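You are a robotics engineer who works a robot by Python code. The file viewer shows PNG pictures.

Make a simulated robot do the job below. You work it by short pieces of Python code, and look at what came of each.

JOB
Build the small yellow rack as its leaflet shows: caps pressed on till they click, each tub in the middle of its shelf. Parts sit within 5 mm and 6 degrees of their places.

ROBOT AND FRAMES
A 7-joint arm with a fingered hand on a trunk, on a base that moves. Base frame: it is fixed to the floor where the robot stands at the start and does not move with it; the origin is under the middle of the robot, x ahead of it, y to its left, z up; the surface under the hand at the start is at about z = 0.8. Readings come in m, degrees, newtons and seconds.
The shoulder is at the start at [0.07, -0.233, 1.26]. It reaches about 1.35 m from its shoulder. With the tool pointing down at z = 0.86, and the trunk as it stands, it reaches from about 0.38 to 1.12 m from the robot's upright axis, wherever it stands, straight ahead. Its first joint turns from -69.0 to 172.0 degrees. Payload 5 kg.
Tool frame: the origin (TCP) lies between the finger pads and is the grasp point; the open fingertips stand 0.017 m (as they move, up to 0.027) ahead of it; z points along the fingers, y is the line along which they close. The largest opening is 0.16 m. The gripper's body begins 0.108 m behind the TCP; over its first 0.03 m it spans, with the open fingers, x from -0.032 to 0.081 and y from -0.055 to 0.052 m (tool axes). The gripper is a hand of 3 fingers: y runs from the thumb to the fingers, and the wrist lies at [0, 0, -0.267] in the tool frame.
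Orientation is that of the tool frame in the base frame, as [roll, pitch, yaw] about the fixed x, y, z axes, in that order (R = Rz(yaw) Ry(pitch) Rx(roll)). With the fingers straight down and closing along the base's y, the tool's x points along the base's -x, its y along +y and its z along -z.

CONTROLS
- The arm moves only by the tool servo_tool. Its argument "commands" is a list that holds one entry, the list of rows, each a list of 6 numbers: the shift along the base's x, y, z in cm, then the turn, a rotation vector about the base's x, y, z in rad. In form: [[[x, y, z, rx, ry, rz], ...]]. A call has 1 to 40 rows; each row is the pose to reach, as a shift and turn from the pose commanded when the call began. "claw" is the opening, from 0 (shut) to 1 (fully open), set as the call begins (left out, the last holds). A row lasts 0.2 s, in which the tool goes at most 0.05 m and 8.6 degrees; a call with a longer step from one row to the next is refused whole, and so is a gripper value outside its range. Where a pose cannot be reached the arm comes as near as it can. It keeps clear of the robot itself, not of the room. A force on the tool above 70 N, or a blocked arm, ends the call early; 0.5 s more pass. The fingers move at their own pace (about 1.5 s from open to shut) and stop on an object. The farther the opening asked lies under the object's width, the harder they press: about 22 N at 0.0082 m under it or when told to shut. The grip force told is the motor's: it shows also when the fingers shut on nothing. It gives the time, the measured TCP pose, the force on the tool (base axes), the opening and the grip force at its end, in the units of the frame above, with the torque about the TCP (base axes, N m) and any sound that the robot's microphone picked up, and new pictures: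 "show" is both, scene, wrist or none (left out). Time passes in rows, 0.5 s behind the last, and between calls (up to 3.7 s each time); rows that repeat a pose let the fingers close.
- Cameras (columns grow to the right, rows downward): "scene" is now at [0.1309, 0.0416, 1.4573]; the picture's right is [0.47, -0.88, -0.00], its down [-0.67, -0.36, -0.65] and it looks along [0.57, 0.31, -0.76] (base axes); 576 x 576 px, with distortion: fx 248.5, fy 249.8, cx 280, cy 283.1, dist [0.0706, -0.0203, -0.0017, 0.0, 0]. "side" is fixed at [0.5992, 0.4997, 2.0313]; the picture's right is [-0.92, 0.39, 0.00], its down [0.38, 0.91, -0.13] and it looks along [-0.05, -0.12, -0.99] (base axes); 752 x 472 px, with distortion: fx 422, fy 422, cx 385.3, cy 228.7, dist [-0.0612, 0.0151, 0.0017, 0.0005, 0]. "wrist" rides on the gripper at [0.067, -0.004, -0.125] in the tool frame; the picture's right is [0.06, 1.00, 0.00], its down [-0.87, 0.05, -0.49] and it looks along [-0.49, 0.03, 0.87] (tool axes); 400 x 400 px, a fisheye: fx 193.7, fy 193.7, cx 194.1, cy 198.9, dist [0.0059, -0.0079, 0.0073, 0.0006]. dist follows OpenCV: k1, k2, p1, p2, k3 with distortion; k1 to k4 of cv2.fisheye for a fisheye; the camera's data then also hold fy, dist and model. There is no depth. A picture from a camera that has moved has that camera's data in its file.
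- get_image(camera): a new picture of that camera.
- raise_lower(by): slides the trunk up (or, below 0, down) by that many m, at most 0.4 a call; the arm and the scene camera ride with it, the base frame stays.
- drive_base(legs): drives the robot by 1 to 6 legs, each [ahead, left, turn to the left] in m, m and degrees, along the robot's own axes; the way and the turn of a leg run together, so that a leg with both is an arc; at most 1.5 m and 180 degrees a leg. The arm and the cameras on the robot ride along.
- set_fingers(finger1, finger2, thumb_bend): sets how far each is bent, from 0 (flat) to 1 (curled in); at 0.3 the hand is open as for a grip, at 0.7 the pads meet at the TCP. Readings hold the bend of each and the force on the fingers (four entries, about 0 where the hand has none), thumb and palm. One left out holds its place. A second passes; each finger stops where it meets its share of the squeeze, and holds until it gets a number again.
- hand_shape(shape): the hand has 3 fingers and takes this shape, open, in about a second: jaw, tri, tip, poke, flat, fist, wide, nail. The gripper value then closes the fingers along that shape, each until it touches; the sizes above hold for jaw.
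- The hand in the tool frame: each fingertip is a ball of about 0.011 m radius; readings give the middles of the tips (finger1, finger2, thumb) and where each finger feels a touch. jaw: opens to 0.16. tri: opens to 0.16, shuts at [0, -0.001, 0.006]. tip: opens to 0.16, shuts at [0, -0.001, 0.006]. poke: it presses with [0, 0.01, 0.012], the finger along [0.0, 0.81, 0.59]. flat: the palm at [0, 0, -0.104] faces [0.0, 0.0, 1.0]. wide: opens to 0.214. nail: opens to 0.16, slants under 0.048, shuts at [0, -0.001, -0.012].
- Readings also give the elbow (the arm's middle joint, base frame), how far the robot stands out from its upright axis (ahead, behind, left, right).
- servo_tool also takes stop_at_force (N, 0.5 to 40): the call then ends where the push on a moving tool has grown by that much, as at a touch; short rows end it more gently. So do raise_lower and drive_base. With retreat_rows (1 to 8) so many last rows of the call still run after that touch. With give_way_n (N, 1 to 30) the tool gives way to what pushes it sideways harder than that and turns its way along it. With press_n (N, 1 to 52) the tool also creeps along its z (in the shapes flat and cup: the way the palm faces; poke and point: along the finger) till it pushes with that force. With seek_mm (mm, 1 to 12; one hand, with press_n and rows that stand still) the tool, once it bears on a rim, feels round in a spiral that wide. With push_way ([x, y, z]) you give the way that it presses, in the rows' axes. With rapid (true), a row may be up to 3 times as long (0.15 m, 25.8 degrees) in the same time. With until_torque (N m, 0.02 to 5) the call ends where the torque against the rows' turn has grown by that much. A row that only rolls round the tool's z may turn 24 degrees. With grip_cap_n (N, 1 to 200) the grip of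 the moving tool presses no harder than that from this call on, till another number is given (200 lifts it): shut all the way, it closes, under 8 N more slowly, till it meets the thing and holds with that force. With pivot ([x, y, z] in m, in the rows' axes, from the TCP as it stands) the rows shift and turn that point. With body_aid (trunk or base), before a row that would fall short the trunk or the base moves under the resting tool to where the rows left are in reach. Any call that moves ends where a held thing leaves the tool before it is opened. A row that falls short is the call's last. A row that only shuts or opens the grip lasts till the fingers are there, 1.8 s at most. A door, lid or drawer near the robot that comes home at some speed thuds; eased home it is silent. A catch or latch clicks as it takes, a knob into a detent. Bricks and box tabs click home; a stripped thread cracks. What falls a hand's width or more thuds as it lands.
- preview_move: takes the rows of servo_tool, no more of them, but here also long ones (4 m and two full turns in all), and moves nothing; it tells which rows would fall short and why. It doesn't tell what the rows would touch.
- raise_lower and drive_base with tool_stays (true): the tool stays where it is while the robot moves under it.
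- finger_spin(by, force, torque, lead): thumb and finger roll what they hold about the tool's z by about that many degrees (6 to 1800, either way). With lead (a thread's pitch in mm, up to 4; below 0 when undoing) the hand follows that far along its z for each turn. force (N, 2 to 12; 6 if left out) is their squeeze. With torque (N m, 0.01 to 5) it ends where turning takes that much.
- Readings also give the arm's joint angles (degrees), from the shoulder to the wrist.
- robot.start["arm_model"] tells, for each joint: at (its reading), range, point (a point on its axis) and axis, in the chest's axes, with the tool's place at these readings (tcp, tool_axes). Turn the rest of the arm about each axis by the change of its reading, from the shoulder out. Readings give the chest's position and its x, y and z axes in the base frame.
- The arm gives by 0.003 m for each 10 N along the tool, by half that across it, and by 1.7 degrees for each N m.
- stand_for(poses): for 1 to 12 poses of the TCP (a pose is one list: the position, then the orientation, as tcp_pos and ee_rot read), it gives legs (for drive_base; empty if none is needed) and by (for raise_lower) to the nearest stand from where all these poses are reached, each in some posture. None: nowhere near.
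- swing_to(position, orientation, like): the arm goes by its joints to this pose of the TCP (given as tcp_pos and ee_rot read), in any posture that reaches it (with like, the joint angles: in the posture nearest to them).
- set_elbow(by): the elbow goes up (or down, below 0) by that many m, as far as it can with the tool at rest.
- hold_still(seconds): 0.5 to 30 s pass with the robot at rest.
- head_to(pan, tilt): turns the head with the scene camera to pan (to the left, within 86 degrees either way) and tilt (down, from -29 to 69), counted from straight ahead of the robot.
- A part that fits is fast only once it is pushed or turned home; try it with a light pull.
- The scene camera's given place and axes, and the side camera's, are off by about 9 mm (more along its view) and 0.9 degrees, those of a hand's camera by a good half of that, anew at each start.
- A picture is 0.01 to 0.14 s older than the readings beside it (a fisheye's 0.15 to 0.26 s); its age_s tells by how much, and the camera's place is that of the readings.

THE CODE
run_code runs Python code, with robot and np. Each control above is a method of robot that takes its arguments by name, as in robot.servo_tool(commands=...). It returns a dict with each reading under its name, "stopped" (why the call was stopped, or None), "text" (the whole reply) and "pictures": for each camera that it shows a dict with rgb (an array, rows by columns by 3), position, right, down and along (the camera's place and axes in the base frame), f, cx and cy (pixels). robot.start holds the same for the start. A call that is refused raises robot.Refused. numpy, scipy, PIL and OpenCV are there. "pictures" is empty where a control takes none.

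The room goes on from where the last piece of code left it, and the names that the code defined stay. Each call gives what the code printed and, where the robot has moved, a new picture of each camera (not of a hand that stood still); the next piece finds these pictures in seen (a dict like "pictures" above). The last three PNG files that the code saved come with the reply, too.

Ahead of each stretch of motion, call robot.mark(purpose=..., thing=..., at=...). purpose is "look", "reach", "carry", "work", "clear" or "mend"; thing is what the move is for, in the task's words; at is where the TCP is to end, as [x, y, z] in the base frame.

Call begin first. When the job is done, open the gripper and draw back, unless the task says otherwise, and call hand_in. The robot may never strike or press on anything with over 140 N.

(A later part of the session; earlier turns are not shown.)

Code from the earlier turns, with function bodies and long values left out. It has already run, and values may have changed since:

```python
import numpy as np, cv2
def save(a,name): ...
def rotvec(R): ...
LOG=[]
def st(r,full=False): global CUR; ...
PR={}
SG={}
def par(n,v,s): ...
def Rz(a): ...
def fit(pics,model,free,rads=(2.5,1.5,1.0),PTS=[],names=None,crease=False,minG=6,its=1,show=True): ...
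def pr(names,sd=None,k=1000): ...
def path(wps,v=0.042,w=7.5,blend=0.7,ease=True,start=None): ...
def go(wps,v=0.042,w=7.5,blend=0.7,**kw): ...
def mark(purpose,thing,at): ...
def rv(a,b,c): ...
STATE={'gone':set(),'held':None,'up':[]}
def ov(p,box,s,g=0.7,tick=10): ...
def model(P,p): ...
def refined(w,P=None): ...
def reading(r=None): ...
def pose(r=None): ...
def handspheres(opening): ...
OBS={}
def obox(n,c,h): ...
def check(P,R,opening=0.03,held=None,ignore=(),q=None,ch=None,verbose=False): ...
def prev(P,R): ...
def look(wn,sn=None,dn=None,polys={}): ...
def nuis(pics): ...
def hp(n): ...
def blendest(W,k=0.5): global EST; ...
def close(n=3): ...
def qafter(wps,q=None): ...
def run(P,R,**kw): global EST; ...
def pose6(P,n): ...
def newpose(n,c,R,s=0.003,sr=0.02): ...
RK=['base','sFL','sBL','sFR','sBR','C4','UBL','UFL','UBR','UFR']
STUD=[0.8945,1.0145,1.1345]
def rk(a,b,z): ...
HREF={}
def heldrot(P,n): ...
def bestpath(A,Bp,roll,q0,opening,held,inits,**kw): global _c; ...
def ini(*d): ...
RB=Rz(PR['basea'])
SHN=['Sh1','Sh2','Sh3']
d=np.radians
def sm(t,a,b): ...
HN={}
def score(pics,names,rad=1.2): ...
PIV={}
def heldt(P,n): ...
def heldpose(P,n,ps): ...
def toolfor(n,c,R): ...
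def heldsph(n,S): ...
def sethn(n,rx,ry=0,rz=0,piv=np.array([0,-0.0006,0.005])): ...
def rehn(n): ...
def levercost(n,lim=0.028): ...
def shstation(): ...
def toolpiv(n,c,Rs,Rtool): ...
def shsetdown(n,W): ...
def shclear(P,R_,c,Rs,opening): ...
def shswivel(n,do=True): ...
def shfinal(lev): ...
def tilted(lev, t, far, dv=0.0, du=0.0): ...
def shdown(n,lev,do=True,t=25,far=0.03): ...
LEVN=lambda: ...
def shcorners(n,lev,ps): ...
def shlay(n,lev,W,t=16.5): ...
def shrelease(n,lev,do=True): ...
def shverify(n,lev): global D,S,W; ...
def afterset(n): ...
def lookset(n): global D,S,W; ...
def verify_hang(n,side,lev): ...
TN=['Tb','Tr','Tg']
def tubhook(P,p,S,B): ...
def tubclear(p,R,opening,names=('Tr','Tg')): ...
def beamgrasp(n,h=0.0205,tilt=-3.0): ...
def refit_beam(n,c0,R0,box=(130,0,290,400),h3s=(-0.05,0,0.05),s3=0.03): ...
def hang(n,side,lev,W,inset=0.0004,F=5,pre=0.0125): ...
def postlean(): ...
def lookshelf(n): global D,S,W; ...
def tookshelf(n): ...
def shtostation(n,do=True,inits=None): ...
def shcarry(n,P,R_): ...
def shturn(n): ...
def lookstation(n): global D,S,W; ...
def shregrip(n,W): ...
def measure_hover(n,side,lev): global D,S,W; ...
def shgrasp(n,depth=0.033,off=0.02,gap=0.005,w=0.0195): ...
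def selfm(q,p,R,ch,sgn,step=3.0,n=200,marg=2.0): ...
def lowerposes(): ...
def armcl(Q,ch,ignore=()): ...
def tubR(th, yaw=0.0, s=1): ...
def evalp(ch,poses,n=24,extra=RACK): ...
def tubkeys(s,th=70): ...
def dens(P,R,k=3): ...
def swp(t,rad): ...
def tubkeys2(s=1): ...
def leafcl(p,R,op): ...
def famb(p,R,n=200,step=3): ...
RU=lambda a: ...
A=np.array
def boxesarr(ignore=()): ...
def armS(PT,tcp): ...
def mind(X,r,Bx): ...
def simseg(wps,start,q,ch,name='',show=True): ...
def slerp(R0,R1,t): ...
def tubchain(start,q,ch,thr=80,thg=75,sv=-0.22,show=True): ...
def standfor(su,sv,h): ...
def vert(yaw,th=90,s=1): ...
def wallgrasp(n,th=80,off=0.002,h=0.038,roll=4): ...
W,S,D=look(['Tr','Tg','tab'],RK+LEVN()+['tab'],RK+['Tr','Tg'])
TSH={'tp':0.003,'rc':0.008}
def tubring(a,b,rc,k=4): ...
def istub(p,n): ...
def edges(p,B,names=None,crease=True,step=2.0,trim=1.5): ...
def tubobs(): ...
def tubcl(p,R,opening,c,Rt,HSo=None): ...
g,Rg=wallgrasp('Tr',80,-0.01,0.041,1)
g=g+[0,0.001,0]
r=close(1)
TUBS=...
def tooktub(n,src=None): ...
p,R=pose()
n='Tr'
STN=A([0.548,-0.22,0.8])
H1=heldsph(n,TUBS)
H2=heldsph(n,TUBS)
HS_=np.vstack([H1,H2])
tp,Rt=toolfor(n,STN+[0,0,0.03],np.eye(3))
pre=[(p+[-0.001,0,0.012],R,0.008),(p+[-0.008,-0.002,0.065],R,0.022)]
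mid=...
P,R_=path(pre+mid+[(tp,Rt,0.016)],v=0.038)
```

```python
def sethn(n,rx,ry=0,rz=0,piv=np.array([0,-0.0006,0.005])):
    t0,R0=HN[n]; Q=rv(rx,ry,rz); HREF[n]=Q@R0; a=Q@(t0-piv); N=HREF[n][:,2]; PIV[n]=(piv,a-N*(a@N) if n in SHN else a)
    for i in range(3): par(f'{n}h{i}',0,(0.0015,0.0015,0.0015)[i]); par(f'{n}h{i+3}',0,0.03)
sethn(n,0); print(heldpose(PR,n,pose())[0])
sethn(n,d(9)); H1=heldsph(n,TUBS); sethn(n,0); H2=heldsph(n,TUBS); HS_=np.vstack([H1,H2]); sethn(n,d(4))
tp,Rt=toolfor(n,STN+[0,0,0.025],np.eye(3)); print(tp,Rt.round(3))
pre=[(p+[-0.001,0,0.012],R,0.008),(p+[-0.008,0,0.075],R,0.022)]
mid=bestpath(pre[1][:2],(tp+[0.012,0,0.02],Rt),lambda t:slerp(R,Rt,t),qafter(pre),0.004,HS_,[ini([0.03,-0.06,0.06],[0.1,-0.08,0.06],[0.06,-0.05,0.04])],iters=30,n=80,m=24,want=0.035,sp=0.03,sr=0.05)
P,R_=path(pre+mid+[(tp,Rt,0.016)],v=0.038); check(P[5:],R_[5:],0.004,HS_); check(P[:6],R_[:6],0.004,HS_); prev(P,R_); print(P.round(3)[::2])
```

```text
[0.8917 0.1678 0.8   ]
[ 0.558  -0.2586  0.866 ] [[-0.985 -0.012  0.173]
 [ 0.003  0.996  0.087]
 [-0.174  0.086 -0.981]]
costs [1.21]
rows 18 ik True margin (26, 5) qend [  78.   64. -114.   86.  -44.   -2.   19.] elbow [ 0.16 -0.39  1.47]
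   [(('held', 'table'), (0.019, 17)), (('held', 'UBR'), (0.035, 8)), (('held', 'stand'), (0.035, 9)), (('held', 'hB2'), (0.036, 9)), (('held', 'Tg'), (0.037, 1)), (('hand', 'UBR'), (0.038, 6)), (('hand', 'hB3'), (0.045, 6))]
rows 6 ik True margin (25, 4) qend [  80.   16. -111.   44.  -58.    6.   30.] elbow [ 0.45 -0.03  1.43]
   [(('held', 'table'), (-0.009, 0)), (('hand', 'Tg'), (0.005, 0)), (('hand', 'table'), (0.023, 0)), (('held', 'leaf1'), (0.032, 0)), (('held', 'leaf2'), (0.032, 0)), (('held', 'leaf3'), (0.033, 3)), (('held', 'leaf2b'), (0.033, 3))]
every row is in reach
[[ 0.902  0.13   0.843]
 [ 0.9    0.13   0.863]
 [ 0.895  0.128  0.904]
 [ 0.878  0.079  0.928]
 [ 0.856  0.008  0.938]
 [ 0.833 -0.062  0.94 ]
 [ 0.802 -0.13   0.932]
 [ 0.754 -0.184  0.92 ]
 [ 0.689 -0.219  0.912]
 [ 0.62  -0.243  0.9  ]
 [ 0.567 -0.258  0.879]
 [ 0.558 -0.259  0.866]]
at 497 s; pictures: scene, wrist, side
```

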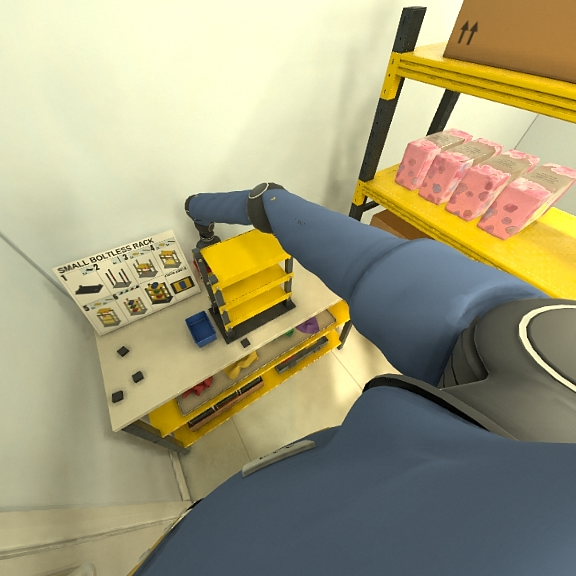

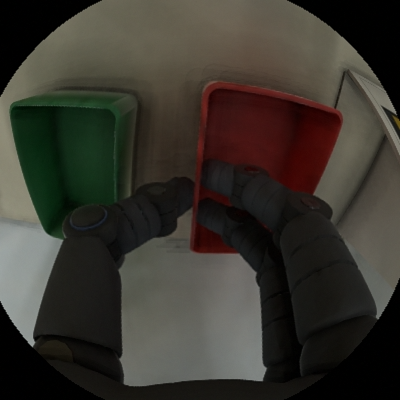

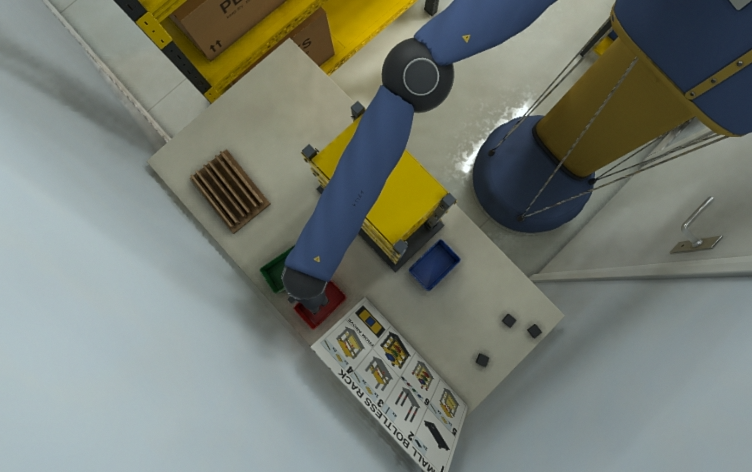

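```python
mark('carry','red tub',tp-[0,0,0.025]); r=go(pre); print(r['touch'],r['finger forces'])
```

```text
t 498.6 tcpT [0.8901 0.1283 0.919 ] rot [179.5, 10.2, -158.3] F [ 0.2 -0.5  0. ] M [ 0.01 -0.01  0.02] w 0.0008 g 21.7 q [81.3, 14.7, -112.3, 45.3, -57.2, 5.4, 32.4] chz 1.5381 stopped None
   reading-est [-0.0041 -0.0014  0.003 ] 0.61
[[0.015, 0.0022, 0.0044], [-0.0146, 0.0003, 0.0054], [0.0001, -0.0026, 0.0059]] [9.6, 9.9, 0.1, 0.0, 19.5, 0.0]
at 499 s; pictures: scene, wrist, side
```

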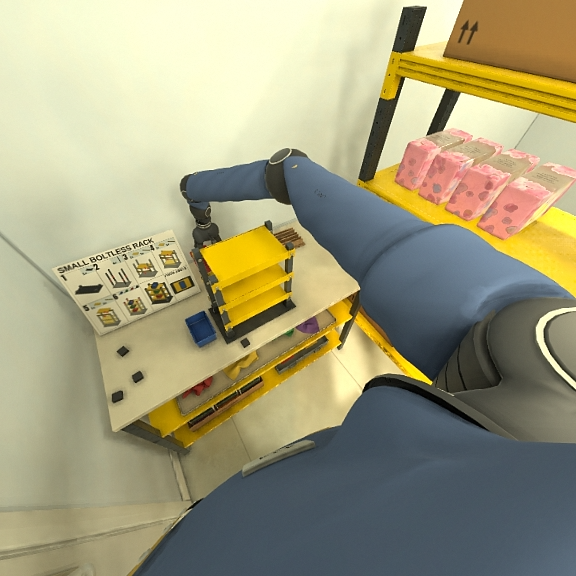

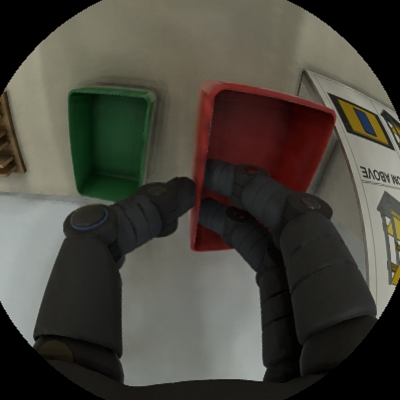

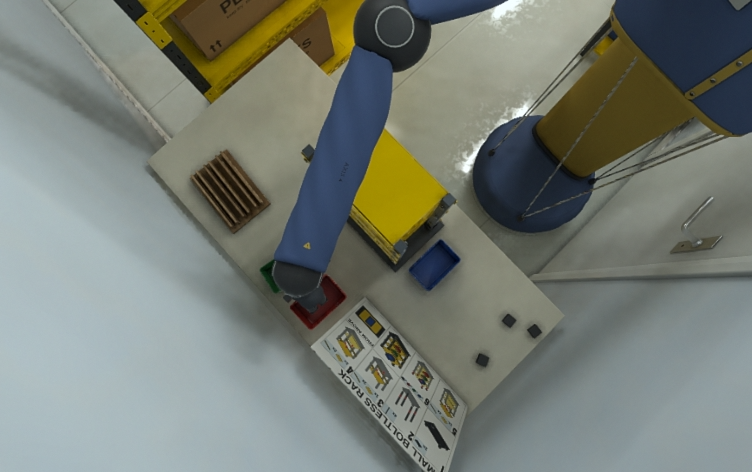

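```python
def measure_tub(n,wn,sn,dn,rx=(0,),ry=(0,),rz=(0,),tz=(0,),ty=(0,),tx=(0,),rads=(1.5,1.2,1,1),r0=(3,2,1.5)):
    global W,S,D
    W,S,D=look(wn,sn,dn)
    for i in range(3): SG[f"{W['id']}_{i}"]=(0,0.0015)
    fit([W,S],model,nuis([W,S]),r0,show=False,minG=10); sc=[]
    def put(a,b,g_,x,y,z): sethn(n,d(a),d(b),d(g_)); PR[n+'h0'],PR[n+'h1'],PR[n+'h2']=x,y,z
    for a in rx:
        for b in ry:
            for g_ in rz:
                for x in tx:
                    for y in ty:
                        for z in tz: put(a,b,g_,x,y,z); sc.append((score([W,D],['H'],1.5),)+tuple(round(float(k),4) for k in (a,b,g_,x,y,z)))
    sc.sort(reverse=True); print([(round(s[0]),)+s[1:] for s in sc[:4]]); put(*sc[0][1:])
    for p in (W,S,D): p['names']=p['names']+['H']
    fr=nuis([W,S])+hp(n); sd=fit([W,S,D],model,fr,rads,show=False,minG=8); pr(fr,sd)
    c,R=heldpose(PR,n,refined(W)); print('tool',refined(W)[0].round(4),'rd',reading()[0].round(4),'est',pose()[0].round(4)); print('tub',c.round(4),'rot deg',np.degrees(rotvec(R)).round(2),'in hand',np.degrees(rotvec(heldrot(PR,n)@HN[n][1].T)).round(1))
measure_tub('Tr',['Tg','tab'],RK+LEVN()+['tab'],RK+['Tg'],rx=np.arange(0,13,1.5),ry=(-2,0,2),tz=(-0.002,0,0.002),r0=(2,1.5))
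save(ov(W,(50,60,350,270),3.5,0.7),'a.png')
```

```text
[(71, 6.0, 0.0, 0.0, 0.0, 0.0, 0.002), (69, 10.5, -2.0, 0.0, 0.0, 0.0, 0.002), (69, 4.5, 0.0, 0.0, 0.0, 0.0, 0.002), (68, 3.0, 0.0, 0.0, 0.0, 0.0, 0.002)]
W90_0=1.4±0.4  W90_1=1.1±0.4  W90_2=-1.4±0.5  W90_3=-0.4±1.4  W90_4=0.3±1.4  W90_5=0.5±1.3  S90_0=-0.0±0.4  S90_1=-0.0±0.4  S90_2=-0.0±0.4  S90_3=0.0±0.5  S90_4=0.1±0.4  S90_5=-0.4±0.7  Trh0=-0.1±0.4  Trh1=1.8±0.3  Trh2=1.3±0.4  Trh3=20.9±11.6  Trh4=6.9±6.7  Trh5=0.9±4.3
tool [0.8912 0.1303 0.9192] rd [0.8901 0.1283 0.919 ] est [0.8942 0.1297 0.916 ]
tub [0.8814 0.1654 0.8723] rot deg [-7.38  0.23 -0.25] in hand [7.2 0.4 0. ]
at 499 s; pictures: a.png
```

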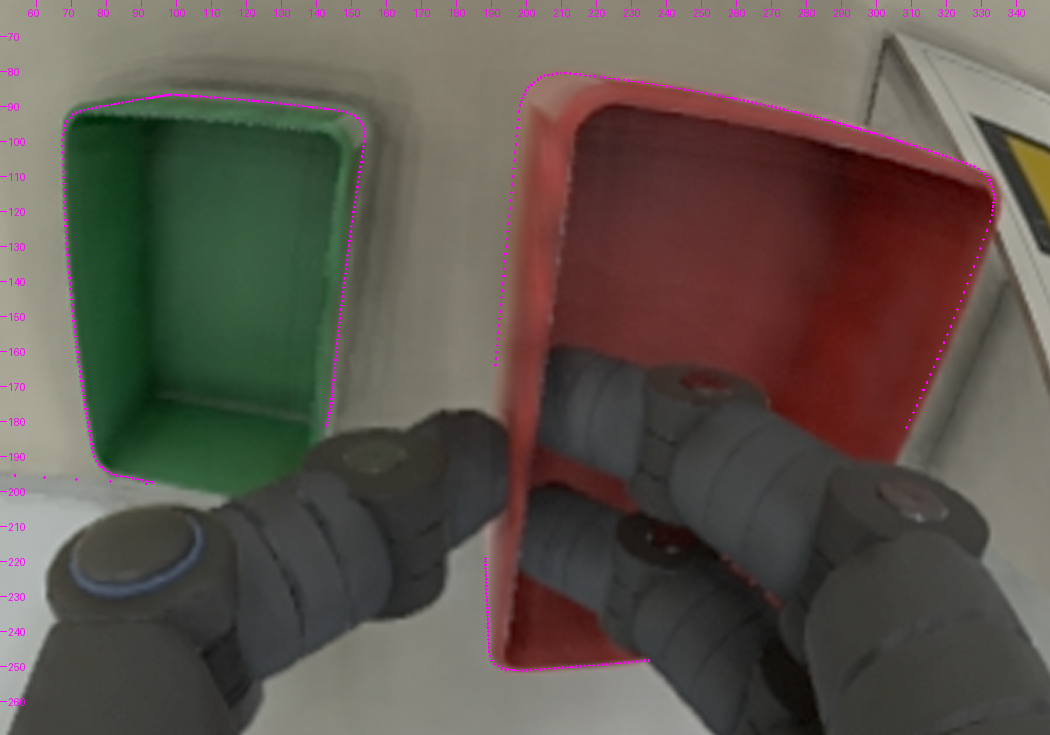

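```python
blendest(W,0.8); p,R=pose(); HS_=heldsph(n,TUBS); tp,Rt=toolfor(n,STN,np.eye(3)); print(tp)
mid=bestpath((p,R),(tp+[0.012,0,0.045],Rt),lambda t:slerp(R,Rt,min(1,2*t)),np.array(CUR['joint angles']),0.004,HS_,[ini([0.03,-0.06,0.06],[0.1,-0.08,0.06],[0.06,-0.05,0.04])],iters=30,n=80,m=24,want=0.035,sp=0.03,sr=0.05)
P,R_=path(mid+[(tp+[0,0,0.008],Rt,0.016)],v=0.038); check(P,R_,0.004,HS_)
if prev(P,R_):
    mark('carry','red tub',tp); r=run(P,R_); r=go([(tp-[0,0,0.005],Rt)],v=0.003,blend=0,stop_at_force=2); print('rest',((reading()[0]-tp)*1000).round(1),r['touch'])
```

```text
[ 0.5577 -0.2608  0.842 ]
costs [1.2]
rows 20 ik True margin (27, 5) qend [  77.   64. -115.   84.  -41.    2.   18.] elbow [ 0.16 -0.39  1.46]
   [(('held', 'table'), (0.008, 19)), (('hand', 'table'), (0.032, 19)), (('hand', 'UBR'), (0.035, 6)), (('held', 'Tg'), (0.036, 1)), (('held', 'UBR'), (0.036, 9)), (('held', 'hB2'), (0.036, 10)), (('held', 'stand'), (0.036, 10))]
every row is in reach
t 503.6 tcpT [ 0.557  -0.2619  0.8494] rot [171.9, 10.0, -159.6] F [-1.   0.4 -0.5] M [0.04 0.07 0.03] w 0.0008 g 22.3 q [77.5, 64.1, -114.9, 84.4, -41.4, 2.1, 18.0] chz 1.5371 stopped None
t 504.6 tcpT [ 0.5583 -0.2618  0.848 ] rot [171.9, 9.9, -159.7] F [ 0.  -0.2 -0.2] M [-0.03  0.07  0.  ] w 0.0007 g 22.2 q [77.3, 64.0, -114.8, 84.1, -41.4, 2.2, 18.0] chz 1.537 stopped stopped in row 3: the force on the tool changed by as much as was asked; the commanded pose now lies on the row's line, as far along as the tool got
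rest [ 0.6 -1.   6. ] [[0.0138, 0.0021, 0.0042], [-0.0147, 0.0011, 0.0052], [-0.0003, -0.0012, 0.0047]]
at 505 s; pictures: scene, wrist, side
```

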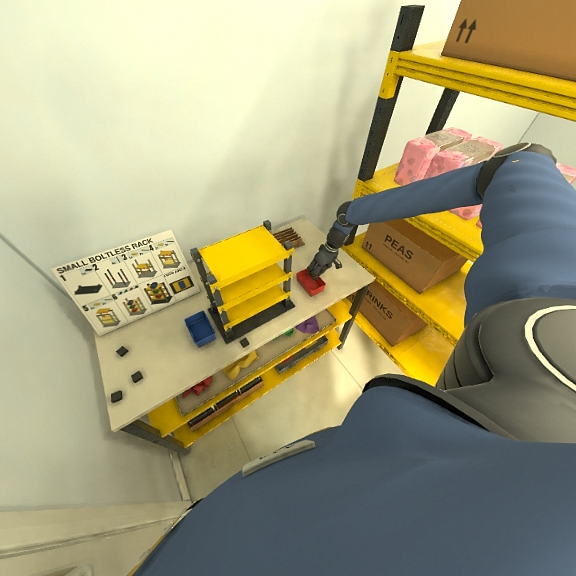

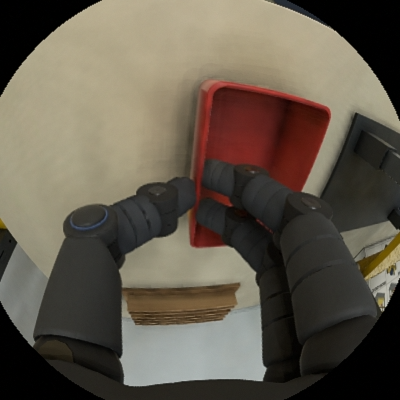

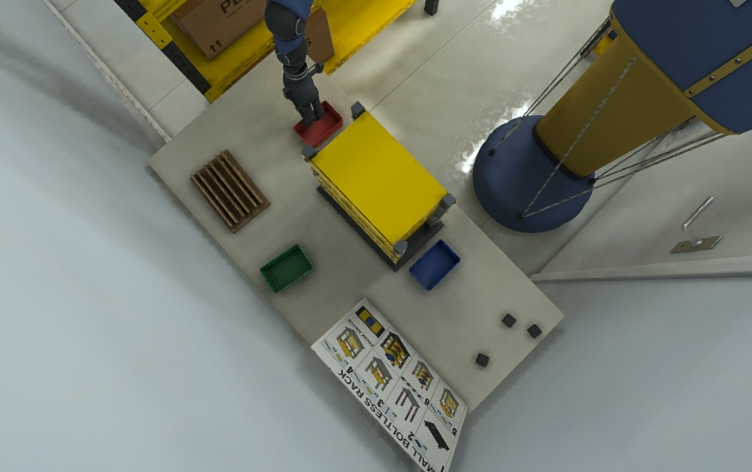

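```python
rehn(n); measure_tub('Tr',RK+LEVN()+['tab','stand'],RK+LEVN()+['tab'],RK,rx=(-2,0,2,4),ry=(-2,0,2),tz=(-0.002,0,0.002),r0=(3,2,1.5))
save(ov(W,(160,60,400,270),4,0.7),'a.png'); save(ov(S,(285,250,345,310),12,0.8),'b.png')
```

```text
[(86, 2.0, 2.0, 0.0, 0.0, 0.0, 0.002), (73, 0.0, 2.0, 0.0, 0.0, 0.0, 0.002), (71, 4.0, 2.0, 0.0, 0.0, 0.0, 0.0), (66, 0.0, -2.0, 0.0, 0.0, 0.0, 0.002)]
W91_0=-1.6±0.4  W91_1=0.5±0.4  W91_2=1.1±0.2  W91_3=-5.2±0.9  W91_4=-0.6±1.0  W91_5=-2.8±0.8  S91_0=-0.0±0.4  S91_1=-0.0±0.4  S91_2=-0.3±0.4  S91_3=0.3±0.4  S91_4=0.3±0.4  S91_5=-0.4±0.6  Trh0=1.3±0.1  Trh1=0.3±0.2  Trh2=3.2±0.3  Trh3=-16.1±8.3  Trh4=-35.1±3.6  Trh5=5.0±2.3
tool [ 0.56   -0.2622  0.8466] rd [ 0.5583 -0.2618  0.848 ] est [ 0.5583 -0.2618  0.848 ]
tub [ 0.5499 -0.2213  0.8005] rot deg [-1.07  0.21 -0.74] in hand [ 1.1 -0.   0.3]
at 505 s; pictures: a.png, b.png
```

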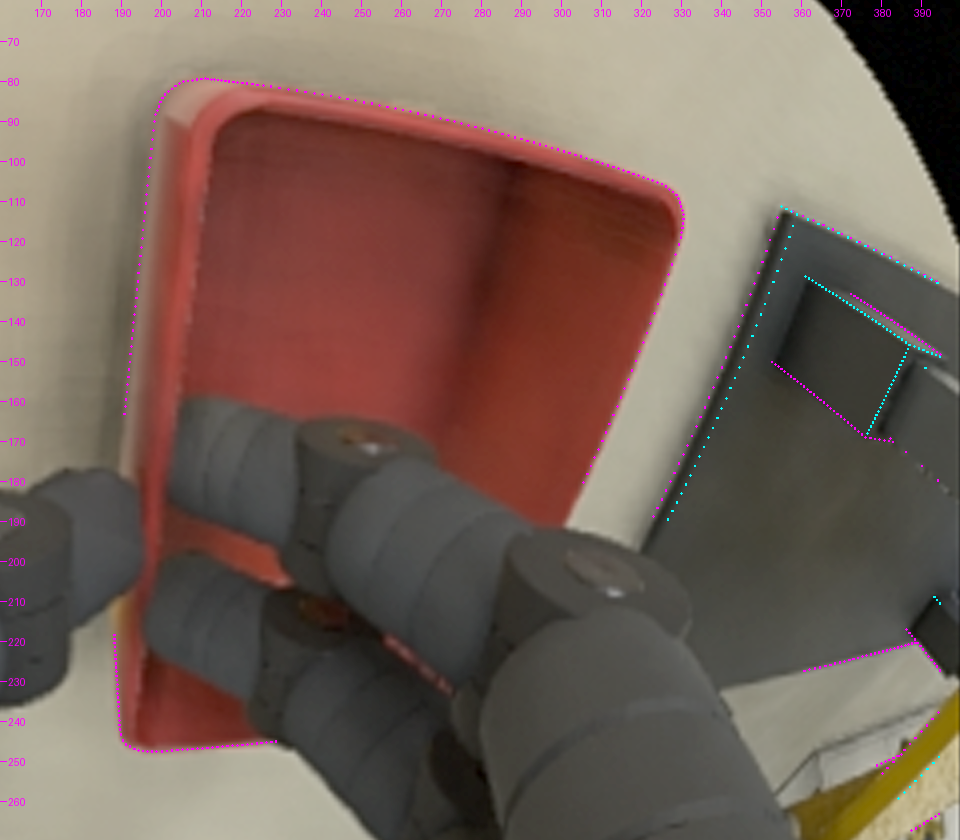

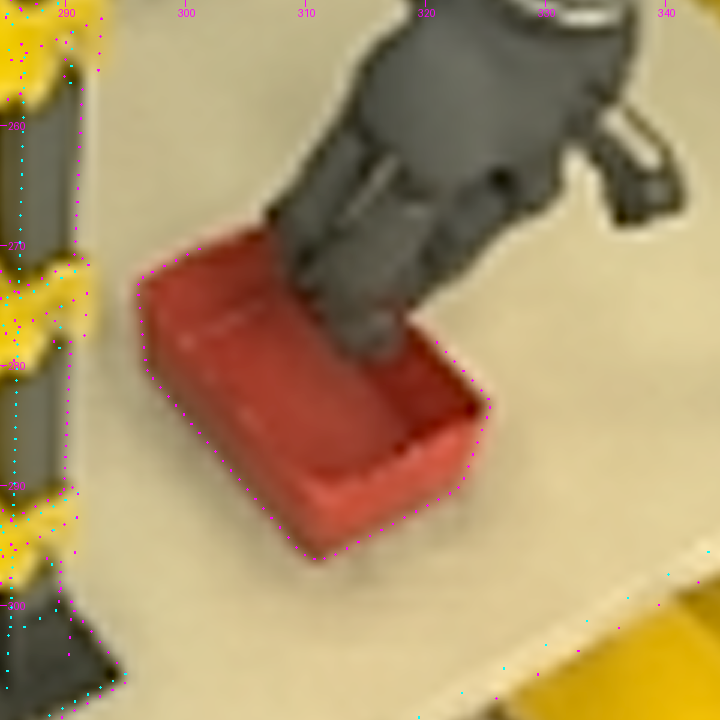

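```python
TTH=18; TOFF=0.047; THH=0.032
def flatgrasp(c,Rt,th=TTH,off=TOFF,h=THH):
    yaw=np.arctan2(Rt[1,0],Rt[0,0]); return A([c[0],c[1],c[2]])+Rz(yaw)@[-off,0,h],tubR(th,yaw)
def settub(n,c,R,z):
    STATE['held']=None; STATE['set'].append(n); yaw=np.arctan2(R[1,0],R[0,0]); newpose(n+'s',np.r_[c[:2],z],Rz(yaw),(0.003,0.003,0.0003),(1e-4,1e-4,0.03)); tubobs()
blendest(W,0.8); c,Rs=heldpose(PR,n,refined(W)); c[2]=0.8; Rs=Rz(np.arctan2(Rs[1,0],Rs[0,0])); g,Rg=flatgrasp(c,Rs); p,R=pose(); print(g)
P,R_=path([(p+[-0.002,-0.001,0.026],R,0.012),(A([p[0]-0.02,g[1]-0.004,0.882]),slerp(R,Rg,0.35),0.02),(g+[0.004,0,0.02],slerp(R,Rg,0.8),0.02),(g,Rg,0.012)],w=8)
ops=np.minimum(0.106,0.003+np.arange(1,len(P)+1)*0.2*0.105+0.02); ops2=np.minimum(0.106,0.003+np.arange(1,len(P)+1)*0.2*0.08)
print([tubcl(a,b,o,c,Rs) for a,b,o in zip(P,R_,ops)]); print([tubcl(a,b,o,c,Rs) for a,b,o in zip(P,R_,ops2)]); check(P,R_,0.106); prev(P,R_)
print([(l['width'],l['fingertips'][0][1],l['fingertips'][2][1]) for l in LOG if l['width']>0.07][-3:])
```

```text
[ 0.5029 -0.2207  0.832 ]
[0.0199, 0.0239, 0.0196, 0.0149, 0.0146, 0.0173, 0.016, 0.0116, 0.0105, 0.0119, 0.0117, 0.0111, 0.0113]
[0.0074, 0.0157, 0.0254, 0.0241, 0.0142, 0.0155, 0.016, 0.0116, 0.0105, 0.0119, 0.0117, 0.0111, 0.0113]
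rows 13 ik True margin (23, 5) qend [  45.   64. -121.   92.   61.  -22.  -15.] elbow [ 0.07 -0.39  1.33]
   [(('hand', 'table'), (0.005, 12))]
every row is in reach
[(0.1599, 0.0906, -0.0919), (0.1599, 0.0906, -0.0919)]
at 505 s; pictures: scene, wrist, side
```

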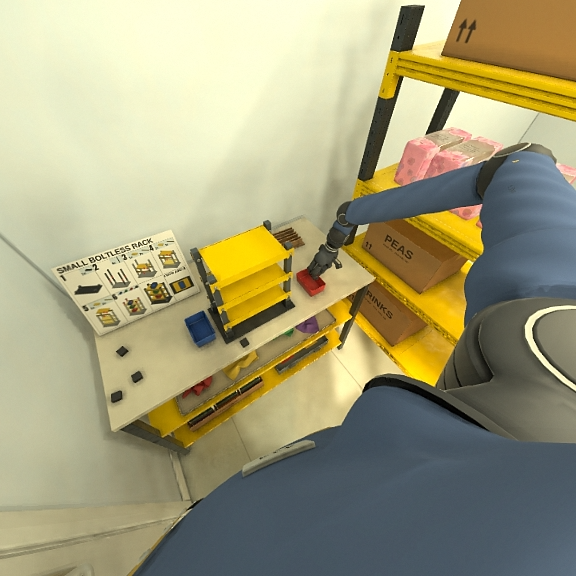

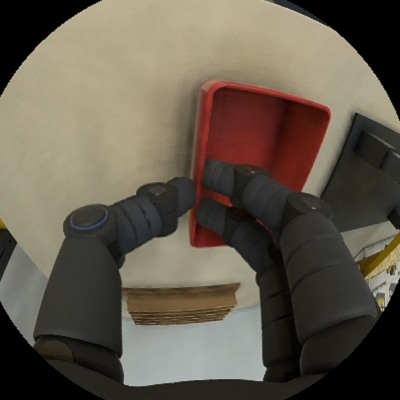

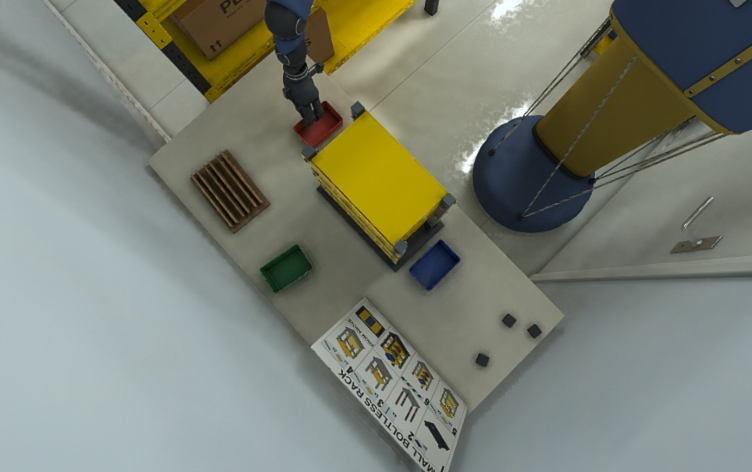

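```python
P,R_=path([(p+[0,0,0.003],R,0.003),(p+[-0.002,-0.001,0.026],R,0.014),(A([p[0]-0.02,g[1]-0.004,0.882]),slerp(R,Rg,0.35),0.02),(g+[0.004,0,0.022],slerp(R,Rg,0.8),0.02),(g+[0,0,0.004],Rg,0.012)],w=8)
ops=np.minimum(0.106,0.003+np.arange(1,len(P)+1)*0.2*0.11+0.03); print([tubcl(a,b,o,c,Rs) for a,b,o in zip(P,R_,ops)])
mark('reach','red tub',g); r=run(P,R_,claw=0.66); settub(n,c,Rs,0.8); print(r['fingertips'],r['finger forces'])
```

```text
[0.0218, 0.0172, 0.0121, 0.0148, 0.0144, 0.0163, 0.0174, 0.0131, 0.0105, 0.0115, 0.0123, 0.0111, 0.011]
t 512.7 tcpT [ 0.5003 -0.2213  0.8387] rot [-179.8, 72.0, -159.7] F [ 0.  -0.2  0. ] M [ 0.01 -0.03  0.03] w 0.1016 g 0.0 q [44.6, 65.0, -120.0, 93.0, 60.5, -21.9, -15.7] chz 1.5388 stopped None
   reading-est [-0.0026 -0.0006  0.0027] 0.08
[[0.0146, 0.0633, 0.0053], [-0.0153, 0.0633, 0.0068], [0.0001, -0.0648, 0.0049]] [0.0, 0.0, 0.0, 0.0, 0.1, 0.0]
at 513 s; pictures: scene, wrist, side
```

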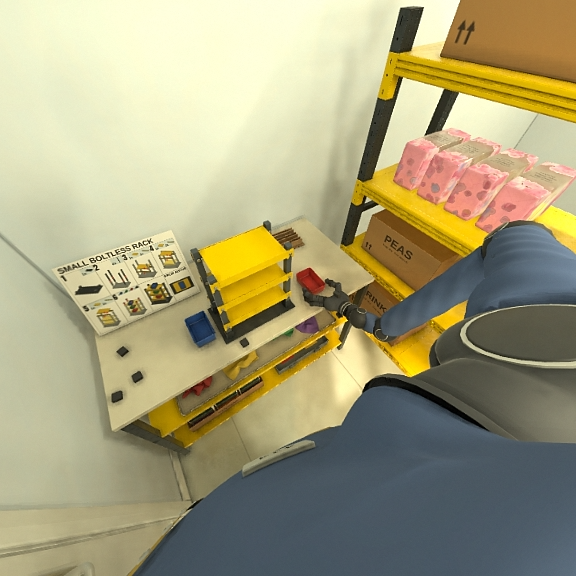

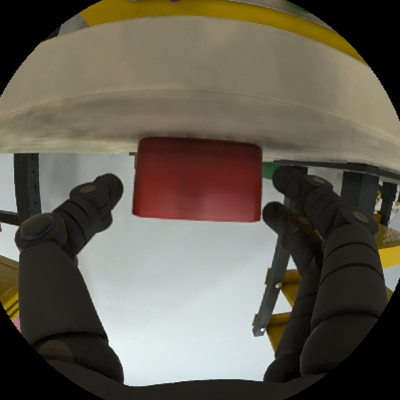

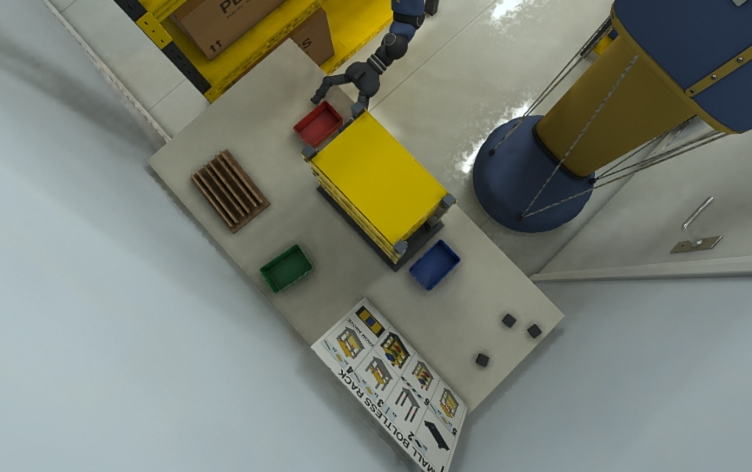

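```python
def looktub(n,extra=['tab'],box=(100,110,400,340)):
    global W,S,D
    nm=RK+LEVN(); W,S,D=look(nm+[n]+[k for k in extra if k!='tab'],nm+[n]+extra,nm+[n])
    for i in range(3): SG[f"{W['id']}_{i}"]=(0,0.002)
    fr=nuis([W,S])+[f'{n}sx{i}' for i in (0,1,5)]; sd=fit([W,S,D],model,fr,(3,2.5,2,1.5,1,1),show=False,minG=8); pr(fr,sd); print('tool',refined(W)[0].round(4),'rd',reading()[0].round(4),'est',pose()[0].round(4),np.degrees(rotvec(refined(W)[1]@pose()[1].T)).round(2))
    save(ov(W,box,3.5,0.7),'a.png')
looktub('Tr'); save(ov(D,(280,85,360,165),8,0.8),'b.png')
```

```text
W92_0=-0.8±0.4  W92_1=-0.0±0.1  W92_2=2.1±0.3  W92_3=1.7±0.9  W92_4=1.0±1.0  W92_5=0.8±0.7  S92_0=0.0±0.4  S92_1=-0.0±0.4  S92_2=-0.3±0.4  S92_3=0.1±0.4  S92_4=0.4±0.4  S92_5=-0.0±0.6  Trsx0=547.5±0.4  Trsx1=-219.4±0.3  Trsx5=2.5±5.9
tool [ 0.5016 -0.2202  0.8382] rd [ 0.5003 -0.2213  0.8387] est [ 0.5029 -0.2207  0.836 ] [0.02 0.02 0.11]
at 513 s; pictures: a.png, b.png
```

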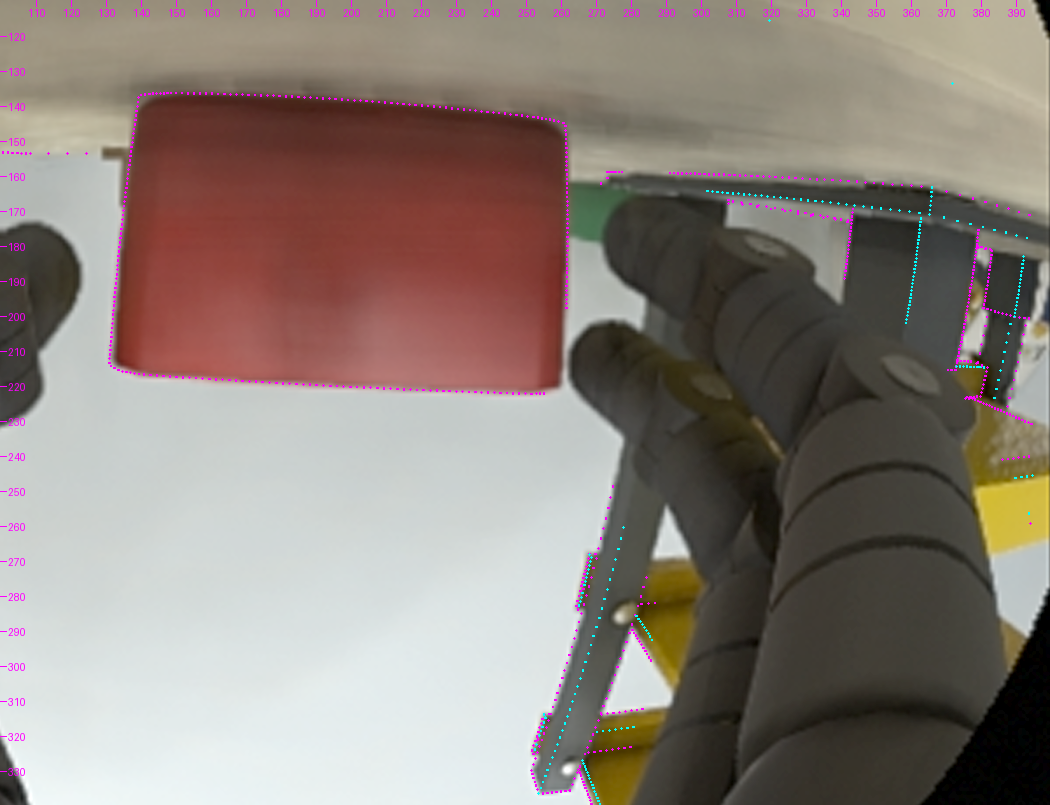

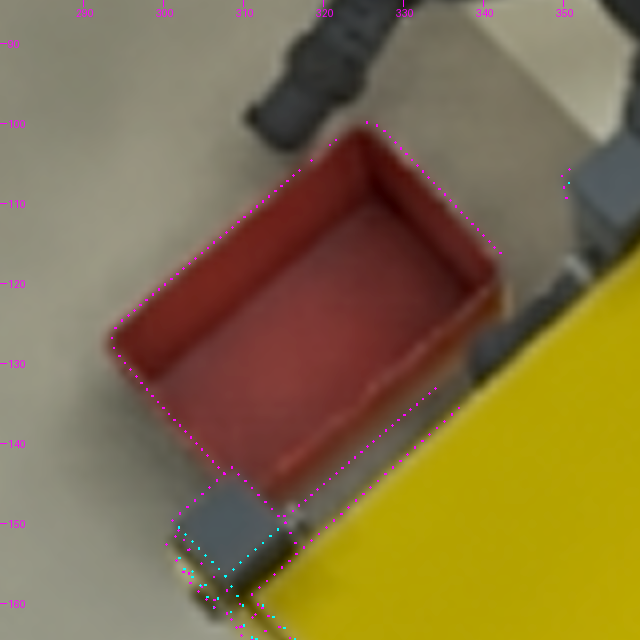

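```python
PR['Trsx0']=0.5497; SG['Trsx0']=(0.5499,0.0015); fr=nuis([W,S])+[f'Trsx{i}' for i in (0,1,5)]; sd=fit([W,S,D],model,fr,(1.2,1,0.8),show=False,minG=8); pr(fr,sd); print(refined(W)[0])
def flatgrip(n):
    blendest(W,0.9); g,Rg=flatgrasp(*pose6(PR,n+'s')); g=g+[0,0.0007,0]; print(g); mark('reach',TNAME[n],g)
    r=go([(g,Rg,0.004)],claw=0.6); r=close(1); print(r['fingertips'],r['wrist_force'])
TNAME={'Tr':'red tub','Tg':'green tub','Tb':'blue tub'}
flatgrip('Tr')
```

```text
W92_0=-0.6±0.4  W92_1=-0.1±0.1  W92_2=2.3±0.3  W92_3=1.5±0.9  W92_4=0.9±1.0  W92_5=1.2±0.7  S92_0=0.1±0.4  S92_1=-0.0±0.4  S92_2=-0.3±0.4  S92_3=0.1±0.4  S92_4=0.4±0.4  S92_5=-0.1±0.6  Trsx0=547.6±0.4  Trsx1=-219.3±0.3  Trsx5=0.4±5.9
[ 0.5017 -0.22    0.8382]
[ 0.5006 -0.218   0.832 ]
t 514.1 tcpT [ 0.4984 -0.219   0.8324] rot [-179.7, 72.0, -159.6] F [-0.2 -0.7  0.2] M [-0.01 -0.01  0.03] w 0.0954 g 0.0 q [44.1, 64.5, -119.9, 92.4, 60.9, -22.0, -15.7] chz 1.5388 stopped None
t 515.4 tcpT [ 0.4994 -0.2182  0.8319] rot [-179.7, 72.0, -159.5] F [-0.4  0.3 -0.7] M [-0.02 -0.    0.01] w 0.0768 g 22.0 q [44.0, 64.4, -119.9, 92.3, 60.9, -22.0, -15.7] chz 1.5388 stopped None
   mean force [-0.11, -0.16, -0.1]
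  touch [[0.0153, 0.0398, 0.0068], [-0.0173, 0.0409, 0.005], [-0.0006, -0.042, 0.0047]] [6.6, 7.0, 0.0, 0.0, 13.7, 0.0]
[[0.0156, 0.0479, 0.006], [-0.0153, 0.0488, 0.006], [0.0008, -0.0507, 0.0052]] [-0.5, 0.1, -0.7]
at 515 s; pictures: scene, wrist, side
```

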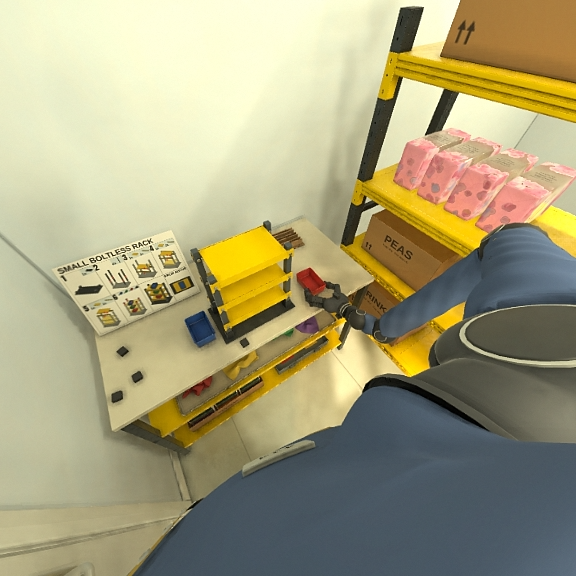

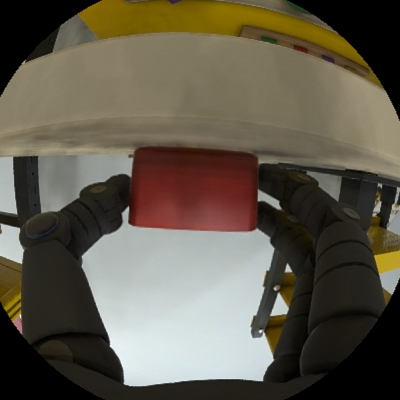

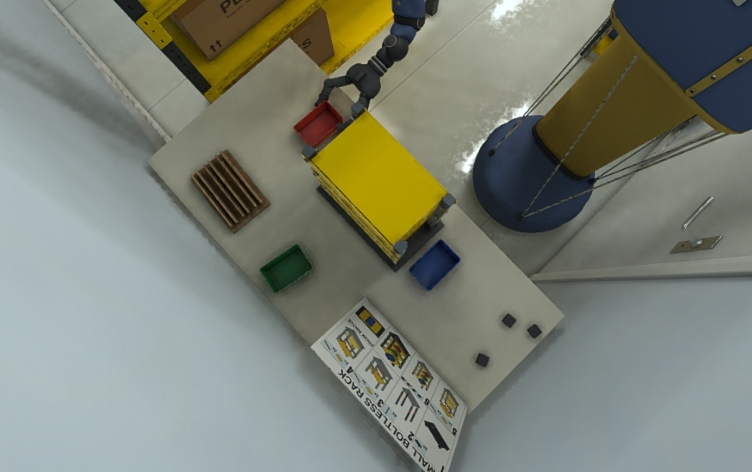

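```python
n='Tr'; PR['Trsx0']=0.5487; tooktub(n,n+'s'); p,R=pose(); HS_=heldsph(n,TUBS)
SHZ=[s+0.0167 for s in STUD]; print(SHZ)
# true beam boxes for the insertion checks
for nm_,lev,sg in (('hB1',0,-1),('hB2',0,1),('hB6',1,-1),('hB3',1,1),('hB4',2,-1),('hB5',2,1)):
    print(nm_,np.round(OBS[nm_][0],4)); OBS[nm_]=(OBS[nm_][0],OBS[nm_][1],(STUD[lev]-0.0135,STUD[lev]+0.017))
def tubat(lev,du=0.0,dz=0.0,dv=0.0,yaw=0.0): return rk(du,dv,SHZ[lev]+dz),Rz(yaw)@RB
tp,Rt=toolfor(n,*tubat(0,-0.166,0.012)); print(tp)
pre=[(p+[-0.002,0,0.012],R,0.008)]
mid=bestpath(pre[0][:2],(tp,Rt),lambda t:slerp(R,Rt,t),qafter(pre),0.078,HS_,[ini([-0.06,-0.06,0.05],[-0.11,-0.06,0.04],[-0.06,-0.03,0.02])],iters=35,n=80,m=24,want=0.025,sp=0.03,sr=0.1,jm=10)
P,R_=path(pre+mid,v=0.038); check(P[2:],R_[2:],0.078,HS_); prev(P,R_); print(P.round(3)[::2]); print([round(np.degrees(np.linalg.norm(rotvec(b@R.T)))) for b in R_])
e,Re=toolfor(n,*tubat(0,0,0.007)); P2,R2=path([(e,Re,0.02)],start=(tp,Rt)); check(np.vstack([P,P2])[-len(P2):],R2,0.078,HS_,q=qafter(pre+mid)); prev(np.vstack([P,P2]),np.concatenate([R_,R2]))
```

```text
[0.9112, 1.0312, 1.1512]
hB1 [0.4959 0.5139]
hB2 [0.6504 0.6684]
hB6 [0.4954 0.5134]
hB3 [0.6504 0.6684]
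hB4 [0.4954 0.5134]
hB5 [0.6504 0.6684]
[0.3678 0.0794 0.9552]
costs [1.09]
rows 12 ik True margin (3, 5) qend [ 19.  55. -99. 126.  81. -29. -68.] elbow [ 0.   -0.33  1.2 ]
   [(('held', 'table'), (0.017, 0)), (('held', 'hB1'), (0.021, 4)), (('held', 'UFR'), (0.022, 4)), (('hand', 'table'), (0.023, 0)), (('held', 'sSh1'), (0.029, 11)), (('held', 'sFR'), (0.03, 4)), (('held', 'hB6'), (0.036, 11))]
every row is in reach
[[ 0.5   -0.218  0.834]
 [ 0.484 -0.209  0.85 ]
 [ 0.426 -0.173  0.875]
 [ 0.369 -0.13   0.893]
 [ 0.354 -0.063  0.916]
 [ 0.357  0.009  0.938]
 [ 0.367  0.072  0.954]]
[0, 0, 1, 2, 3, 4, 5, 6, 6, 6, 4, 3, 2, 1]
rows 11 ik True margin (5, 5) qend [ 29.  52. -90. 115.  62. -39. -53.] elbow [ 0.07 -0.32  1.21]
   [(('held', 'hB1'), (0.007, 8)), (('held', 'sSh1'), (0.007, 10)), (('hand', 'hB6'), (0.009, 10)), (('hand', 'hB1'), (0.012, 8)), (('hand', 'sSh1'), (0.012, 10)), (('held', 'hB2'), (0.013, 10)), (('hand', 'sSh2'), (0.03, 10))]
every row is in reach
at 515 s; pictures: scene, wrist, side
```

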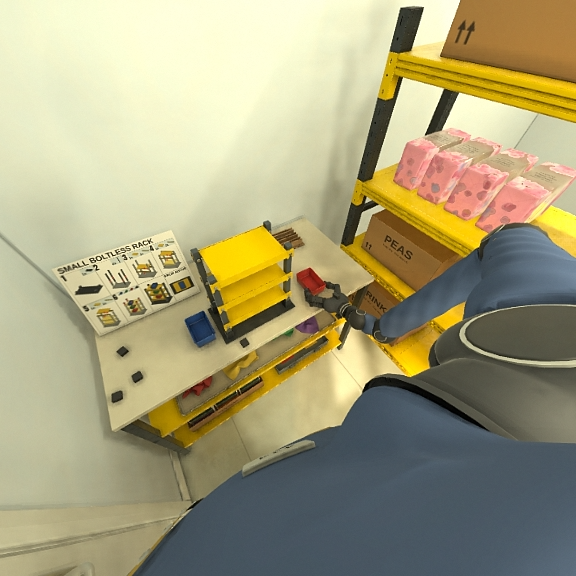

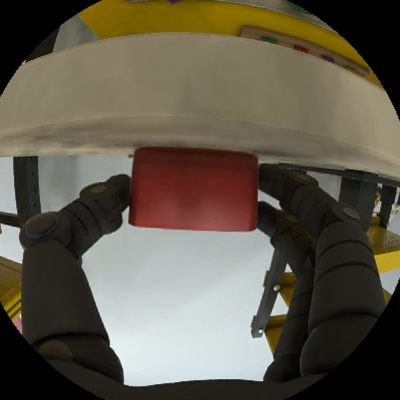

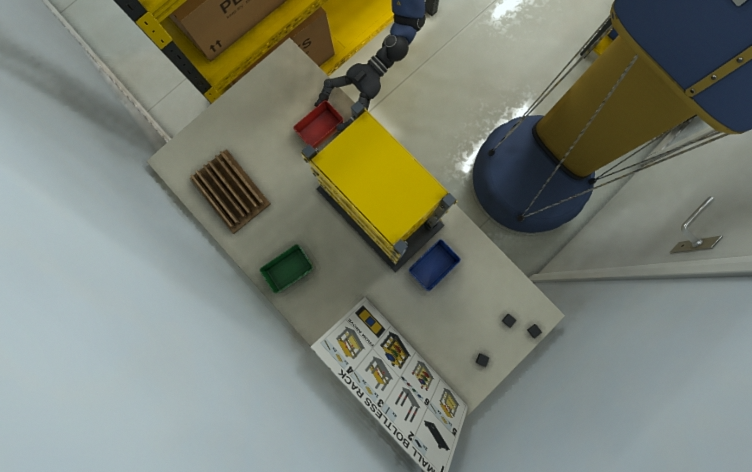

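```python
mark('carry','red tub',e-[0,0,0.007]); r=run(P,R_); print(r['touch'],r['finger forces'])
```

```text
t 518.8 tcpT [0.3658 0.0779 0.9546] rot [-179.9, 72.2, -158.8] F [ 0.1 -0.7 -0.6] M [0.01 0.03 0.  ] w 0.076 g 22.1 q [20.0, 54.9, -100.4, 126.4, 82.5, -28.6, -68.1] chz 1.5369 stopped None
[[0.0142, 0.0387, 0.0063], [-0.0158, 0.0411, 0.0057], [-0.0008, -0.0409, 0.0052]] [10.6, 10.3, 0.0, 0.1, 21.0, 0.1]
at 519 s; pictures: scene, wrist, side
```

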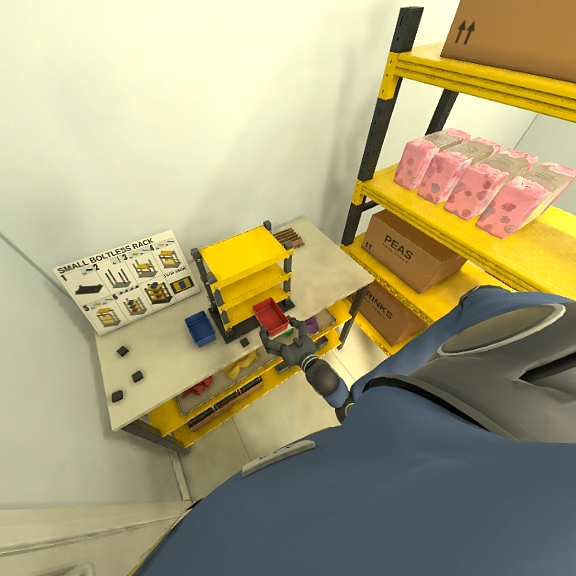

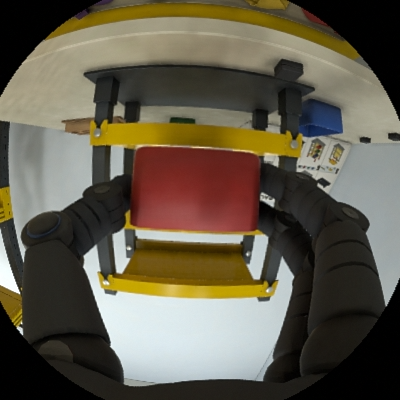

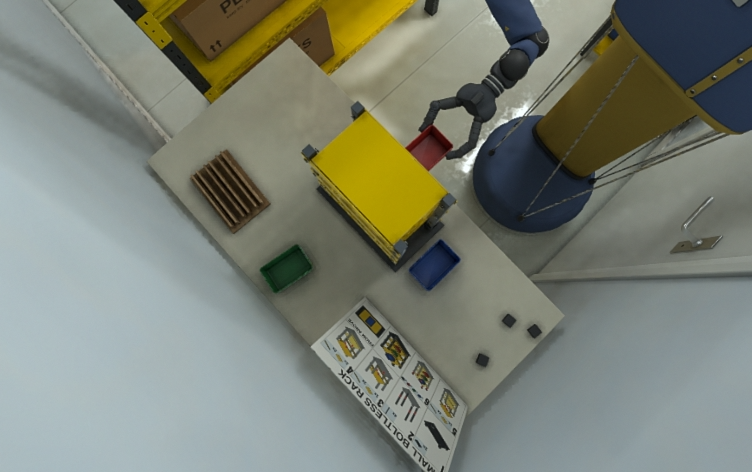

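```python
def tubrep(n,lev):
    c,R=heldpose(PR,n,refined(W)); c0,R0=tubat(lev); print('tub-target mm',(RB.T@(c-c0)*1000).round(1),'rot',np.degrees(RB.T@rotvec(R@R0.T)).round(2))
nm=RK+LEVN(); measure_tub('Tr',nm+['Tb'],nm+['tab','Tb'],nm,rx=(0,),ry=(-2,0,2),rz=(0,),tz=(-0.002,0,0.002),ty=(-0.001,0.001),r0=(3,2,1.5,1),rads=(2,1.5,1.2,1,1)); tubrep('Tr',0)
save(ov(W,(70,50,340,310),3.5,0.7),'a.png'); save(ov(S,(240,285,310,355),11,0.8),'b.png'); save(ov(D,(395,105,475,185),9,0.8),'c.png')
```

```text
[(73, 0.0, -2.0, 0.0, 0.0, 0.001, 0.0), (70, 0.0, -2.0, 0.0, 0.0, -0.001, 0.0), (66, 0.0, 0.0, 0.0, 0.0, -0.001, 0.002), (64, 0.0, 0.0, 0.0, 0.0, 0.001, 0.002)]
W93_0=-0.3±0.3  W93_1=-0.2±0.3  W93_2=0.5±0.1  W93_3=1.2±0.7  W93_4=-2.1±0.9  W93_5=1.9±0.5  S93_0=-0.1±0.4  S93_1=0.0±0.4  S93_2=-0.1±0.4  S93_3=0.2±0.4  S93_4=0.1±0.4  S93_5=-0.4±0.6  Trh0=0.5±0.2  Trh1=0.0±0.2  Trh2=0.3±0.4  Trh3=5.1±6.7  Trh4=27.3±11.0  Trh5=-3.1±3.5
tool [0.3672 0.0776 0.9547] rd [0.3658 0.0779 0.9546] est [0.3678 0.0794 0.9552]
tub [0.4156 0.0769 0.9224] rot deg [-0.11 -0.43  0.03] in hand [ 0.3 -0.4 -0.2]
tub-target mm [-166.3   -2.3   11.2] rot [-0.11 -0.43 -0.5 ]
at 519 s; pictures: a.png, b.png, c.png
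```

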